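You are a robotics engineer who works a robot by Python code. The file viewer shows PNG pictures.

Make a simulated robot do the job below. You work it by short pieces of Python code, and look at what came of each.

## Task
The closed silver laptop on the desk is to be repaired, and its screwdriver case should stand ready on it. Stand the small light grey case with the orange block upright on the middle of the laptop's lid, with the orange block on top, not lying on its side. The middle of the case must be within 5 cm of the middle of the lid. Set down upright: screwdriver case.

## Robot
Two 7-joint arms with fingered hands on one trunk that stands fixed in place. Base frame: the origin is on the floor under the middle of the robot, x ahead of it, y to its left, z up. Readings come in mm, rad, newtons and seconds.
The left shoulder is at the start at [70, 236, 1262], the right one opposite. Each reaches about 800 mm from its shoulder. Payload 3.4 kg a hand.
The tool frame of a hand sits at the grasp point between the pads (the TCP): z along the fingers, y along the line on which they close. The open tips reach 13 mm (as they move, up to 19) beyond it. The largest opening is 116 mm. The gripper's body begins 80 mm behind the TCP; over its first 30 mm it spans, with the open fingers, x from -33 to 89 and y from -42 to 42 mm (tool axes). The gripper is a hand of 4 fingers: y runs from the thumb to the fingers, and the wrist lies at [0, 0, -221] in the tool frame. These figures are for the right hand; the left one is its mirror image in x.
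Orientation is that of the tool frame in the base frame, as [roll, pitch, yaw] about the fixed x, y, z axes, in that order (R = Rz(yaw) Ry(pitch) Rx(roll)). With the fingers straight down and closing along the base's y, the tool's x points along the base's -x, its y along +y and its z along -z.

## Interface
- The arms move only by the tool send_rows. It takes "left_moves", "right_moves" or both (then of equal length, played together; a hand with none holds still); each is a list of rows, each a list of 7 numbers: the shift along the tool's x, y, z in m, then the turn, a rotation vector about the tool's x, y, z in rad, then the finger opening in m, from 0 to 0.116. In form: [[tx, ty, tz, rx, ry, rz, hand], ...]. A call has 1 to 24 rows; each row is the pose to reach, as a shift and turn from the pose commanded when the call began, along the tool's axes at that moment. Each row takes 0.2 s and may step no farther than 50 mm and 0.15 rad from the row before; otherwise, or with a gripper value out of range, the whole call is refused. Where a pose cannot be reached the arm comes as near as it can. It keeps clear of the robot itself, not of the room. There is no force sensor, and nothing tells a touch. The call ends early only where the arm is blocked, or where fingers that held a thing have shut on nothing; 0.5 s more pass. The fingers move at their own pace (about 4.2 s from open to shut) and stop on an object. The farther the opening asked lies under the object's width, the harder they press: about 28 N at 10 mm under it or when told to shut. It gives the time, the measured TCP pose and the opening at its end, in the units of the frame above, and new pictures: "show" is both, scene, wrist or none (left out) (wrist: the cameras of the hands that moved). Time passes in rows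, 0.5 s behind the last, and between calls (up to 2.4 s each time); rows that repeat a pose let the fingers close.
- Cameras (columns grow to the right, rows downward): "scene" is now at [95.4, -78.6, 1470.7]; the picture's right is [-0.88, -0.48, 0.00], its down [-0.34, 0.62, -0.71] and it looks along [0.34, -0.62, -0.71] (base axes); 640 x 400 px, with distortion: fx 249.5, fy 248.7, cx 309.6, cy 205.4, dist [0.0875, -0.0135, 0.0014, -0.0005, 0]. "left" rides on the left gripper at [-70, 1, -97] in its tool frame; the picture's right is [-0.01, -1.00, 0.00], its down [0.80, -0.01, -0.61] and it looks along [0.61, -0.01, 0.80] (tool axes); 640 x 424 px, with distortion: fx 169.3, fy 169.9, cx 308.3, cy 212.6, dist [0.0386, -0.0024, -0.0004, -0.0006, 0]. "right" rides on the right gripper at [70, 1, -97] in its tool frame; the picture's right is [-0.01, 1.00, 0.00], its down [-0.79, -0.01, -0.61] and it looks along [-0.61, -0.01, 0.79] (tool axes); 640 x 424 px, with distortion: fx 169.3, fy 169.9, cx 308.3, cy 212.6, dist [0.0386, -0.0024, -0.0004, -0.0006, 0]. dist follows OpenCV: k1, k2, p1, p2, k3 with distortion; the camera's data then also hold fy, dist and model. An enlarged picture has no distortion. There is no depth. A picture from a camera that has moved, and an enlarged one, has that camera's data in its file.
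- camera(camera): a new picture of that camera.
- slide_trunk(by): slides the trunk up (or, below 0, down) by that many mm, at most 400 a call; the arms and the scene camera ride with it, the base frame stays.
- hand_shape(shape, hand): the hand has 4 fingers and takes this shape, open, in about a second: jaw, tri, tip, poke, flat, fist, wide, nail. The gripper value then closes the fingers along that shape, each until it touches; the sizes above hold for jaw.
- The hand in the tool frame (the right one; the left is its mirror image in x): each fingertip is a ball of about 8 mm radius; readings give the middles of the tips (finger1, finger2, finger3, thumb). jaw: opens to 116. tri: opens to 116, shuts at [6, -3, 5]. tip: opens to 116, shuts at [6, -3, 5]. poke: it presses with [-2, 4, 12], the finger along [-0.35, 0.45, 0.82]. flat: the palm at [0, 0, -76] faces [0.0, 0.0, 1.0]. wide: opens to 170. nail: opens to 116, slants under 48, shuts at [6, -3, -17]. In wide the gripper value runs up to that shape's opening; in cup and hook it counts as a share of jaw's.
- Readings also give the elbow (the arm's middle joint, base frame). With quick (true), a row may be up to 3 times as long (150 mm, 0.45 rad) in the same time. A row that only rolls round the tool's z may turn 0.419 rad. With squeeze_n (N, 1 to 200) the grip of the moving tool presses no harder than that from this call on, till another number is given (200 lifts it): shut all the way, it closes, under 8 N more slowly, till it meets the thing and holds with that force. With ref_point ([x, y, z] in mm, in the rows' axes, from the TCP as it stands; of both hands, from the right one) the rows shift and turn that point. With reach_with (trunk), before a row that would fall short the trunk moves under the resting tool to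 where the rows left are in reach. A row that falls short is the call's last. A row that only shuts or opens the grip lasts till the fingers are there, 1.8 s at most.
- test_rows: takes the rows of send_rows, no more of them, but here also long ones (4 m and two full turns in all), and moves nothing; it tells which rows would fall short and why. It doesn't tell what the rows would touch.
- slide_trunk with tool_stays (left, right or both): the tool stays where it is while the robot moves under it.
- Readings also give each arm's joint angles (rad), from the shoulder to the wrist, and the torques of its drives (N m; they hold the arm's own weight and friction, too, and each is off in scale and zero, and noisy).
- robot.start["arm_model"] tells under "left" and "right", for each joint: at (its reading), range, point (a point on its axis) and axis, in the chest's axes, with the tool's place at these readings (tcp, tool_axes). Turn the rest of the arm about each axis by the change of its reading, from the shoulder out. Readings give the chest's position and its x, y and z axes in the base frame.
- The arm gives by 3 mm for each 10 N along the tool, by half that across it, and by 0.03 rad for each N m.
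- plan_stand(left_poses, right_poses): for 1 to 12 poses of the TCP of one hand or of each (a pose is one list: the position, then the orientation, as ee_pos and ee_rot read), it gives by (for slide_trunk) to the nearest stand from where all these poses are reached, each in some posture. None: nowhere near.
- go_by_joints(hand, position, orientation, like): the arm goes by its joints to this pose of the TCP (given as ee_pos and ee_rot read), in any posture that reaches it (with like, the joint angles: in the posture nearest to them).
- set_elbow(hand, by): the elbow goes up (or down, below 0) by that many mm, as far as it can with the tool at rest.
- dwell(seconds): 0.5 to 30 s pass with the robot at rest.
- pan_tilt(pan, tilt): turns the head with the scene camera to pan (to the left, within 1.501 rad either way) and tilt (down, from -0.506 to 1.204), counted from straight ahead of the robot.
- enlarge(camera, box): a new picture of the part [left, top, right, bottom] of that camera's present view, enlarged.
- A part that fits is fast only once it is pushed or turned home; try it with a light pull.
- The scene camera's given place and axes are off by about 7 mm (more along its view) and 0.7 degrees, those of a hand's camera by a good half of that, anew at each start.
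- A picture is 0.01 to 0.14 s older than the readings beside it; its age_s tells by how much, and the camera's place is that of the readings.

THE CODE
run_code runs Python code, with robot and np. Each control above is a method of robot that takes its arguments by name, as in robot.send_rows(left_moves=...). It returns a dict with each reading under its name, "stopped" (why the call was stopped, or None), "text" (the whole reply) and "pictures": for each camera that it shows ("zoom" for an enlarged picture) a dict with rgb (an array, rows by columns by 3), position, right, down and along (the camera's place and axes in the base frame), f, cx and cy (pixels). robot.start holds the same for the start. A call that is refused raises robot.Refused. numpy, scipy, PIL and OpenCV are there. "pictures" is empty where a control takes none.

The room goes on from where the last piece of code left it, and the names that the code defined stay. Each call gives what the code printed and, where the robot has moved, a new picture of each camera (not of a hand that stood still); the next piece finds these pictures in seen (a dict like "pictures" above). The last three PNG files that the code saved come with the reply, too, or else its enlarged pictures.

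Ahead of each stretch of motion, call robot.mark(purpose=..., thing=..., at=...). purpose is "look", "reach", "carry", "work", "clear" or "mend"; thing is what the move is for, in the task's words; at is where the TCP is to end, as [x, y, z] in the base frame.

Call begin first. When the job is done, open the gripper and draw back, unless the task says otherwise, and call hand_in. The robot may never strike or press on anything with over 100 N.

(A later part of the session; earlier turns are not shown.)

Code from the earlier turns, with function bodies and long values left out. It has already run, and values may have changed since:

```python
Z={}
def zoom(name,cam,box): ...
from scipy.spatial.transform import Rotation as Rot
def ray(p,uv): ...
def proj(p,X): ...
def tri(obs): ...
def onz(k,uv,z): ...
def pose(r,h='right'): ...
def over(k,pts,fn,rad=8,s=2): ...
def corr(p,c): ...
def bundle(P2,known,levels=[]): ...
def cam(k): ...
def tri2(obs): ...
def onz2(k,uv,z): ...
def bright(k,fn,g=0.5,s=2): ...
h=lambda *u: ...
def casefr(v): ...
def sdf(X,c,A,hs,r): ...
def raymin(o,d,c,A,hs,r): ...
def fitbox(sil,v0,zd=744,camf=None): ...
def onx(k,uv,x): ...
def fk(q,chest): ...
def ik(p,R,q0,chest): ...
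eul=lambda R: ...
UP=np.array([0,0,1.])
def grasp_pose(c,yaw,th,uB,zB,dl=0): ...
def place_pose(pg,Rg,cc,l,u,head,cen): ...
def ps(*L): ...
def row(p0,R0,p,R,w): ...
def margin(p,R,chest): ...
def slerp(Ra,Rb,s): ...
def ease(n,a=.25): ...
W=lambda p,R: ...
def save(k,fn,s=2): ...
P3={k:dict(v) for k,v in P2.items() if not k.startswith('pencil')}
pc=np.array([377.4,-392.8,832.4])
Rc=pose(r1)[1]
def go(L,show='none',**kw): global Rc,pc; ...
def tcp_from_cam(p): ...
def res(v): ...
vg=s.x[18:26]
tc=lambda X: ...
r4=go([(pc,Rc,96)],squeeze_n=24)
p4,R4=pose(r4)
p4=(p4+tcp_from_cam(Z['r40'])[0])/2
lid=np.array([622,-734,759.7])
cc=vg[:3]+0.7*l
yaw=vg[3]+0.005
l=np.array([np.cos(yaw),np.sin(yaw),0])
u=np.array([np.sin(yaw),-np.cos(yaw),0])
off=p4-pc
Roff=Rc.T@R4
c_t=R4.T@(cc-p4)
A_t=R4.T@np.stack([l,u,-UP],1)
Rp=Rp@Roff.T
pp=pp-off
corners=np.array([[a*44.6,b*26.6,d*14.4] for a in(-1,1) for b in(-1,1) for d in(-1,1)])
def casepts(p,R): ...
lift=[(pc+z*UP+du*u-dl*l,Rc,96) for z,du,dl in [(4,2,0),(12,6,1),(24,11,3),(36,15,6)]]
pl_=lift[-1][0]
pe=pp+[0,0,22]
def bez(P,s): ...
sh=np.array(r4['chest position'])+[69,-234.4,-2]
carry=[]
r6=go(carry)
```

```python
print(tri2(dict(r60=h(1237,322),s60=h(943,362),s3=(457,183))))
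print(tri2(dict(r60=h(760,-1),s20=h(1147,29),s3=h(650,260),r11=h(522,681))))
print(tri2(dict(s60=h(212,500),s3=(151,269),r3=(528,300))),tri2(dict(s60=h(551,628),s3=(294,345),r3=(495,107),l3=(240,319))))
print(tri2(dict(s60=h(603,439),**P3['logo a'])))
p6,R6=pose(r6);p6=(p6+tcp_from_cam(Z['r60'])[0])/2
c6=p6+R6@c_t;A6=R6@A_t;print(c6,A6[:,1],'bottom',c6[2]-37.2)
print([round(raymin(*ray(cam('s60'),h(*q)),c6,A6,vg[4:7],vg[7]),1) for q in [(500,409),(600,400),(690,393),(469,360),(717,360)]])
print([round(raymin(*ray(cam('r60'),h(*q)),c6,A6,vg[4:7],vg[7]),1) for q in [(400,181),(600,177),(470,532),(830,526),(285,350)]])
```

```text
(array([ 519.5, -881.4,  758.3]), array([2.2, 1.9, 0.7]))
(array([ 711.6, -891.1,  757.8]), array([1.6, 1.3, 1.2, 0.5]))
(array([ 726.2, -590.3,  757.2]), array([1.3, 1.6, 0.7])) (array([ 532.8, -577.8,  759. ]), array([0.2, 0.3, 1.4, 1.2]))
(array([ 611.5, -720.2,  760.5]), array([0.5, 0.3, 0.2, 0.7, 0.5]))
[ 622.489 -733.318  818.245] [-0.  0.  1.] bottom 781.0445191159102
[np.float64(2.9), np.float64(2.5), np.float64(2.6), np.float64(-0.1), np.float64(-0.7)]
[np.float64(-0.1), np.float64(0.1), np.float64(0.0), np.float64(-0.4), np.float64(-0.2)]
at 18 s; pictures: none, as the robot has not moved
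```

```python
r7=go([(pc-z*UP,Rc,96) for z in (5,11,16,19,21)])
zoom('r70','right',[135,105,465,320]);bright('r70','a.png',0.7)
zoom('s70','scene',[236,88,296,128]);bright('s70','b.png',0.7)
```

```text
stopped None err [-0.783  2.346  1.99 ] [-0.    -0.003  0.001]
time: 20.0
right_ee_pos: [615.2, -726.8, 813.8]
right_ee_rot: [-3.116, -0.997, -0.858]
right_gripper_width: 107.7
right_shape: wide
right_fingertips: [[19.5, 59.7, 4.4], [-19.5, 59.4, 4.8], [-18.4, -63.4, 4.5], [18.6, -65.0, 4.1]]
right_joint angles: [-0.955, 2.248, 0.178, 0.885, -1.567, 0.415, -0.489]
right_joint torques: [10.81, 6.08, 2.73, -3.45, -0.21, -0.16, -0.28]
right_elbow: [228.7, -445.9, 1015.2]
right joints allow a turn about the tool's z of: [3.491, -2.443]
trunk travel left (down, up): [-443.0, 497.0]
chest position: [3.0, -1.5, 938.1]
chest axes: [[1.0, -0.0001, -0.0028], [0.0001, 1.0, 0.0018], [0.0028, -0.0018, 1.0]]
head pan, tilt: [-1.07, 0.78]
r70 (422, 640, 3) 338.7 334.5 211.1
s70 (397, 640, 3) 2521.0 753.6 1170.2
at 20 s; pictures: scene, right, a.png, b.png
```

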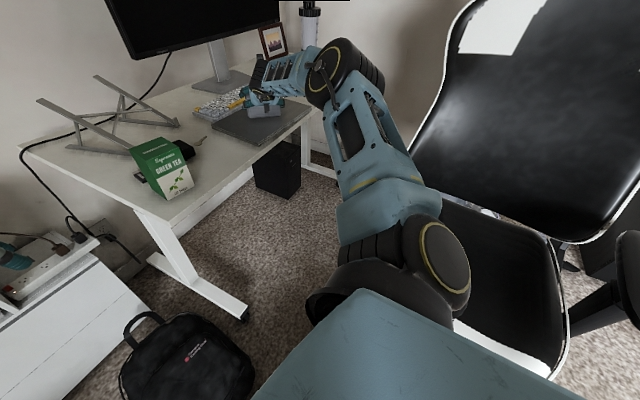

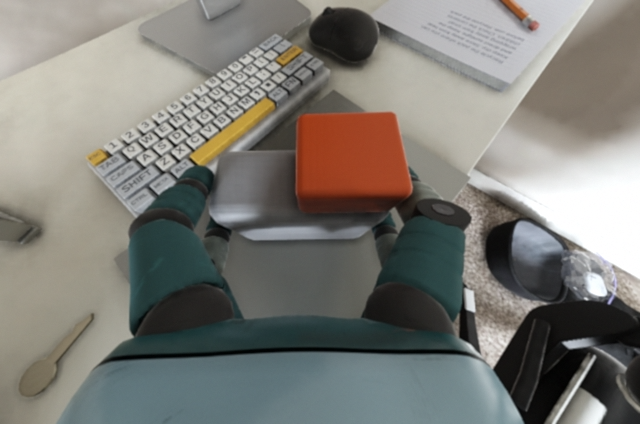

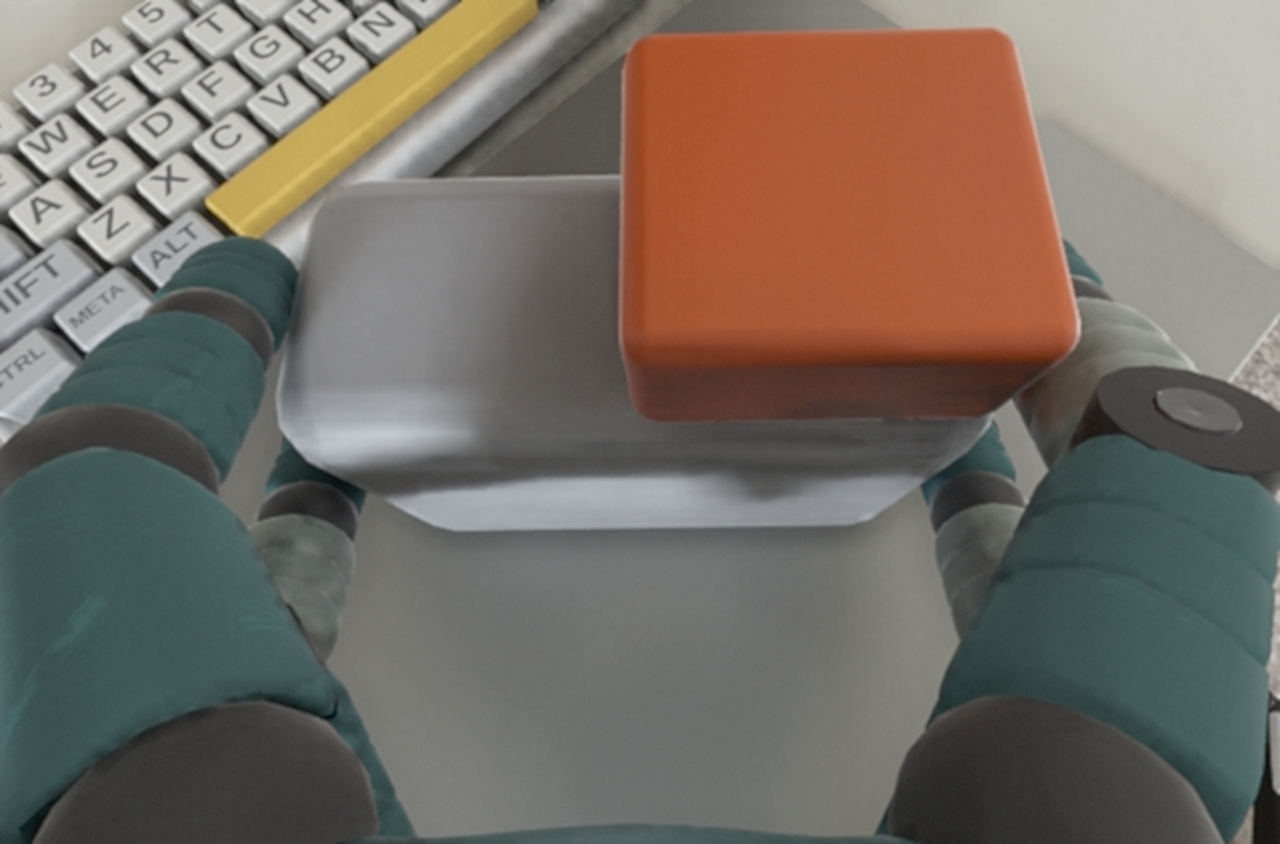

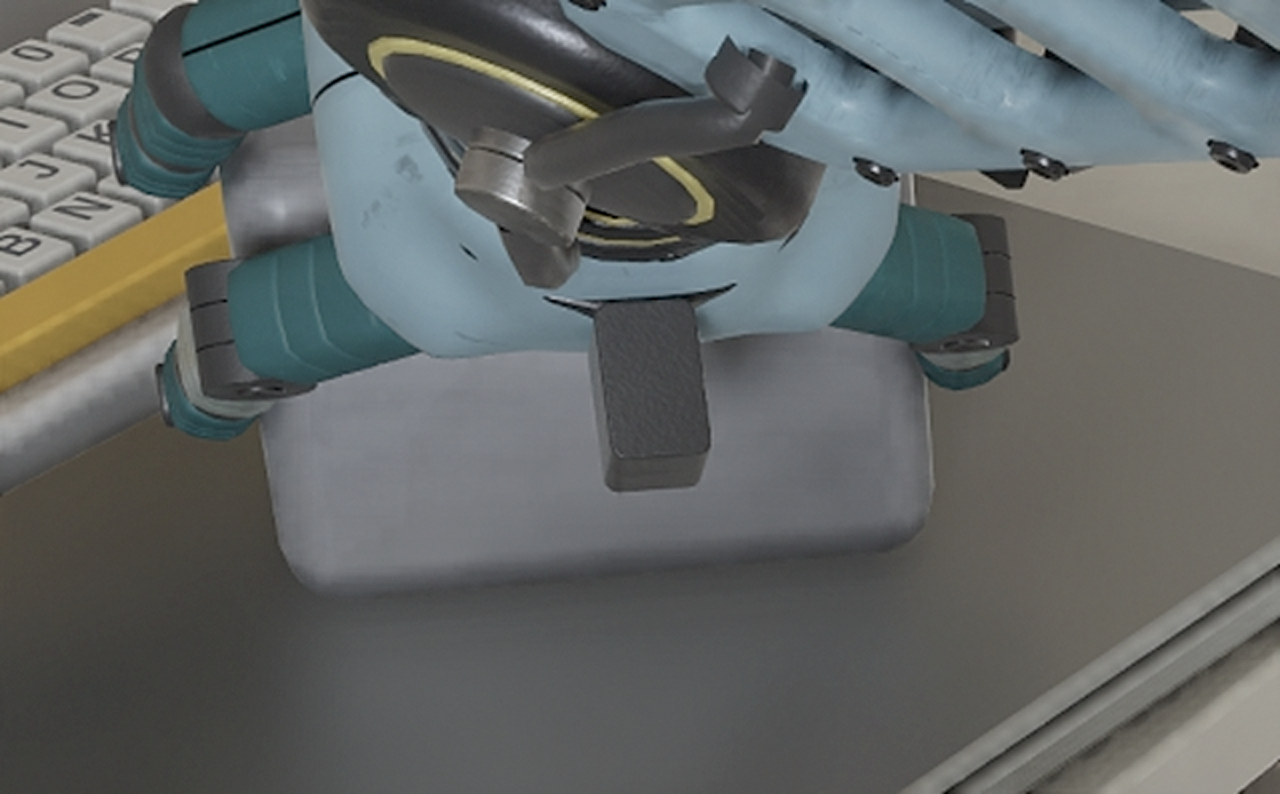

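```python
pb=pc-140*Rc[:,2]+25*UP
robot.mark(purpose='clear',thing='screwdriver case',at=[float(a) for a in pb.round()])
r8=go([(pc,Rc,134)]+[(pc-140*s*Rc[:,2]+25*s*s*UP,Rc,134) for s in ease(8,.3)])
zoom('r80','right',[135,20,465,320]);save('r80','a.png')
zoom('s80','scene',[200,70,325,155]);save('s80','b.png')
zoom('s81','scene',[120,125,240,215]);save('s81','c.png')
```

```text
stopped None err [0.124 1.768 2.146] [-0.003  0.002 -0.001]
time: 23.8
right_ee_pos: [536.9, -640.7, 915.2]
right_ee_rot: [-3.127, -0.996, -0.851]
right_gripper_width: 133.9
right_shape: wide
right_fingertips: [[18.8, 75.1, 0.5], [-19.7, 74.8, 0.0], [-18.6, -75.1, -1.2], [18.8, -75.5, -0.6]]
right_joint angles: [-0.099, 2.255, -0.195, 1.611, -1.887, 0.726, -0.227]
right_joint torques: [7.39, 9.43, 4.94, -3.78, -0.53, -0.14, -0.06]
right_elbow: [114.0, -452.0, 1100.5]
right joints allow a turn about the tool's z of: [3.491, -2.793]
trunk travel left (down, up): [-443.0, 497.0]
chest position: [2.8, -1.4, 937.6]
chest axes: [[1.0, 0.0, -0.0026], [0.0, 1.0, 0.0017], [0.0026, -0.0017, 1.0]]
head pan, tilt: [-1.07, 0.78]
r80 (422, 640, 3) 247.0 330.5 268.3
s80 (397, 640, 3) 1188.5 539.5 633.3
s81 (397, 640, 3) 1111.2 877.3 354.3
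at 24 s; pictures: scene, right, a.png, b.png, c.png
```

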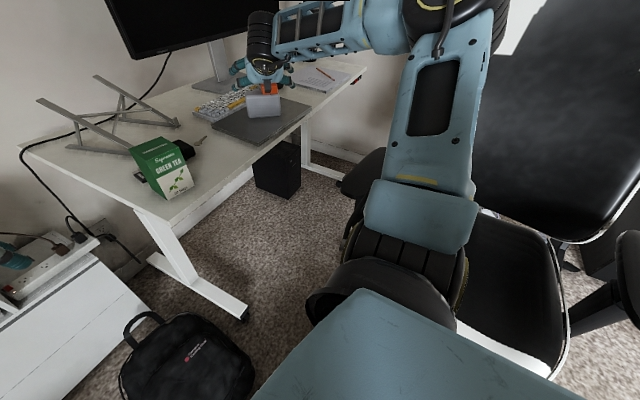

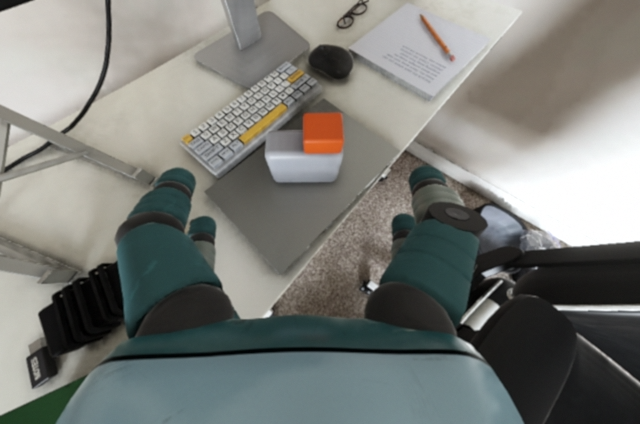

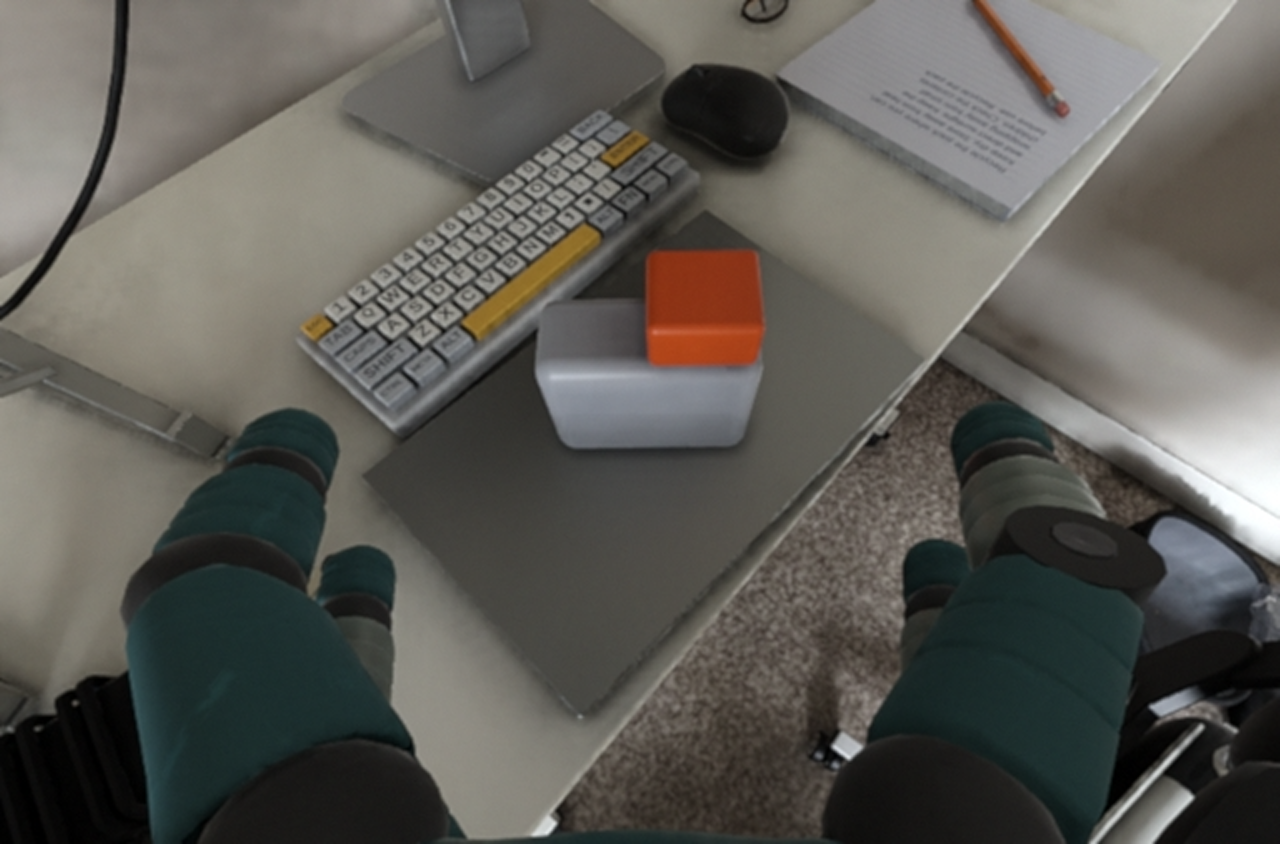

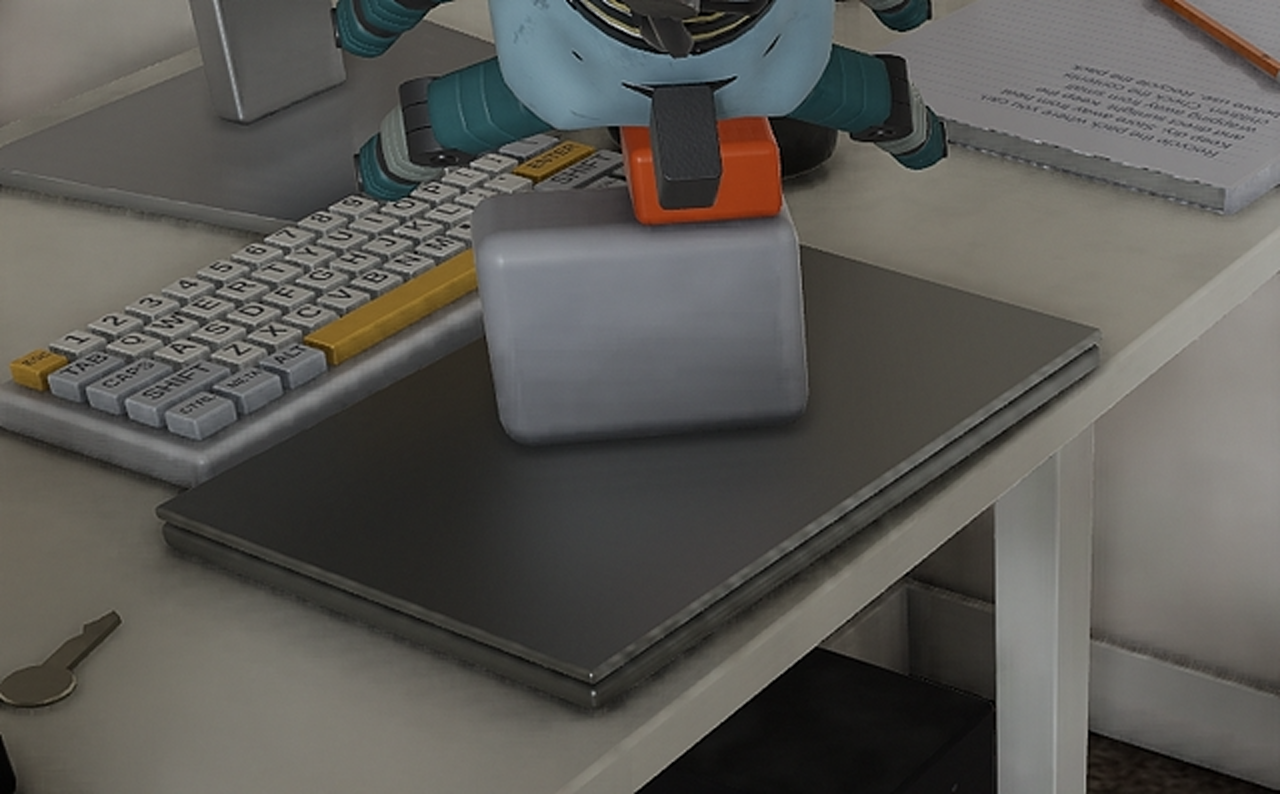

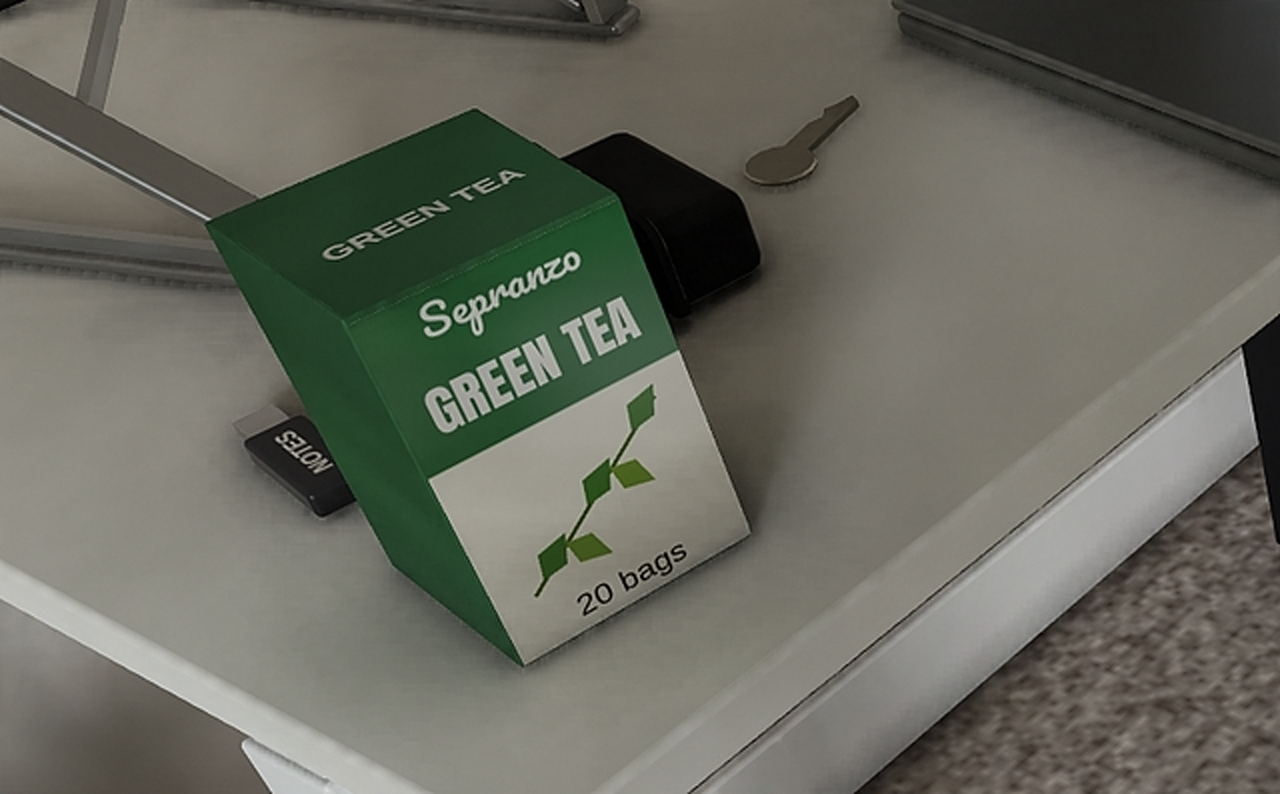

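```python
m=np.mean([onz2('r80',h(*q),760) for q in [(363,474),(706,210),(923,358),(581,716)]],0)
t=np.mean([onz2('r80',h(*q),830) for q in [(543,302),(757,302),(536,374),(763,372)]],0)
print(m,t,np.linalg.norm((m-t)[:2]))
```

```text
[ 622.3  -736.75  760.  ] [ 622.2   -734.375  830.   ] 2.377104330903459
at 24 s; pictures: none, as the robot has not moved
```

Request:
hand_in()

```text
Handed in.
```

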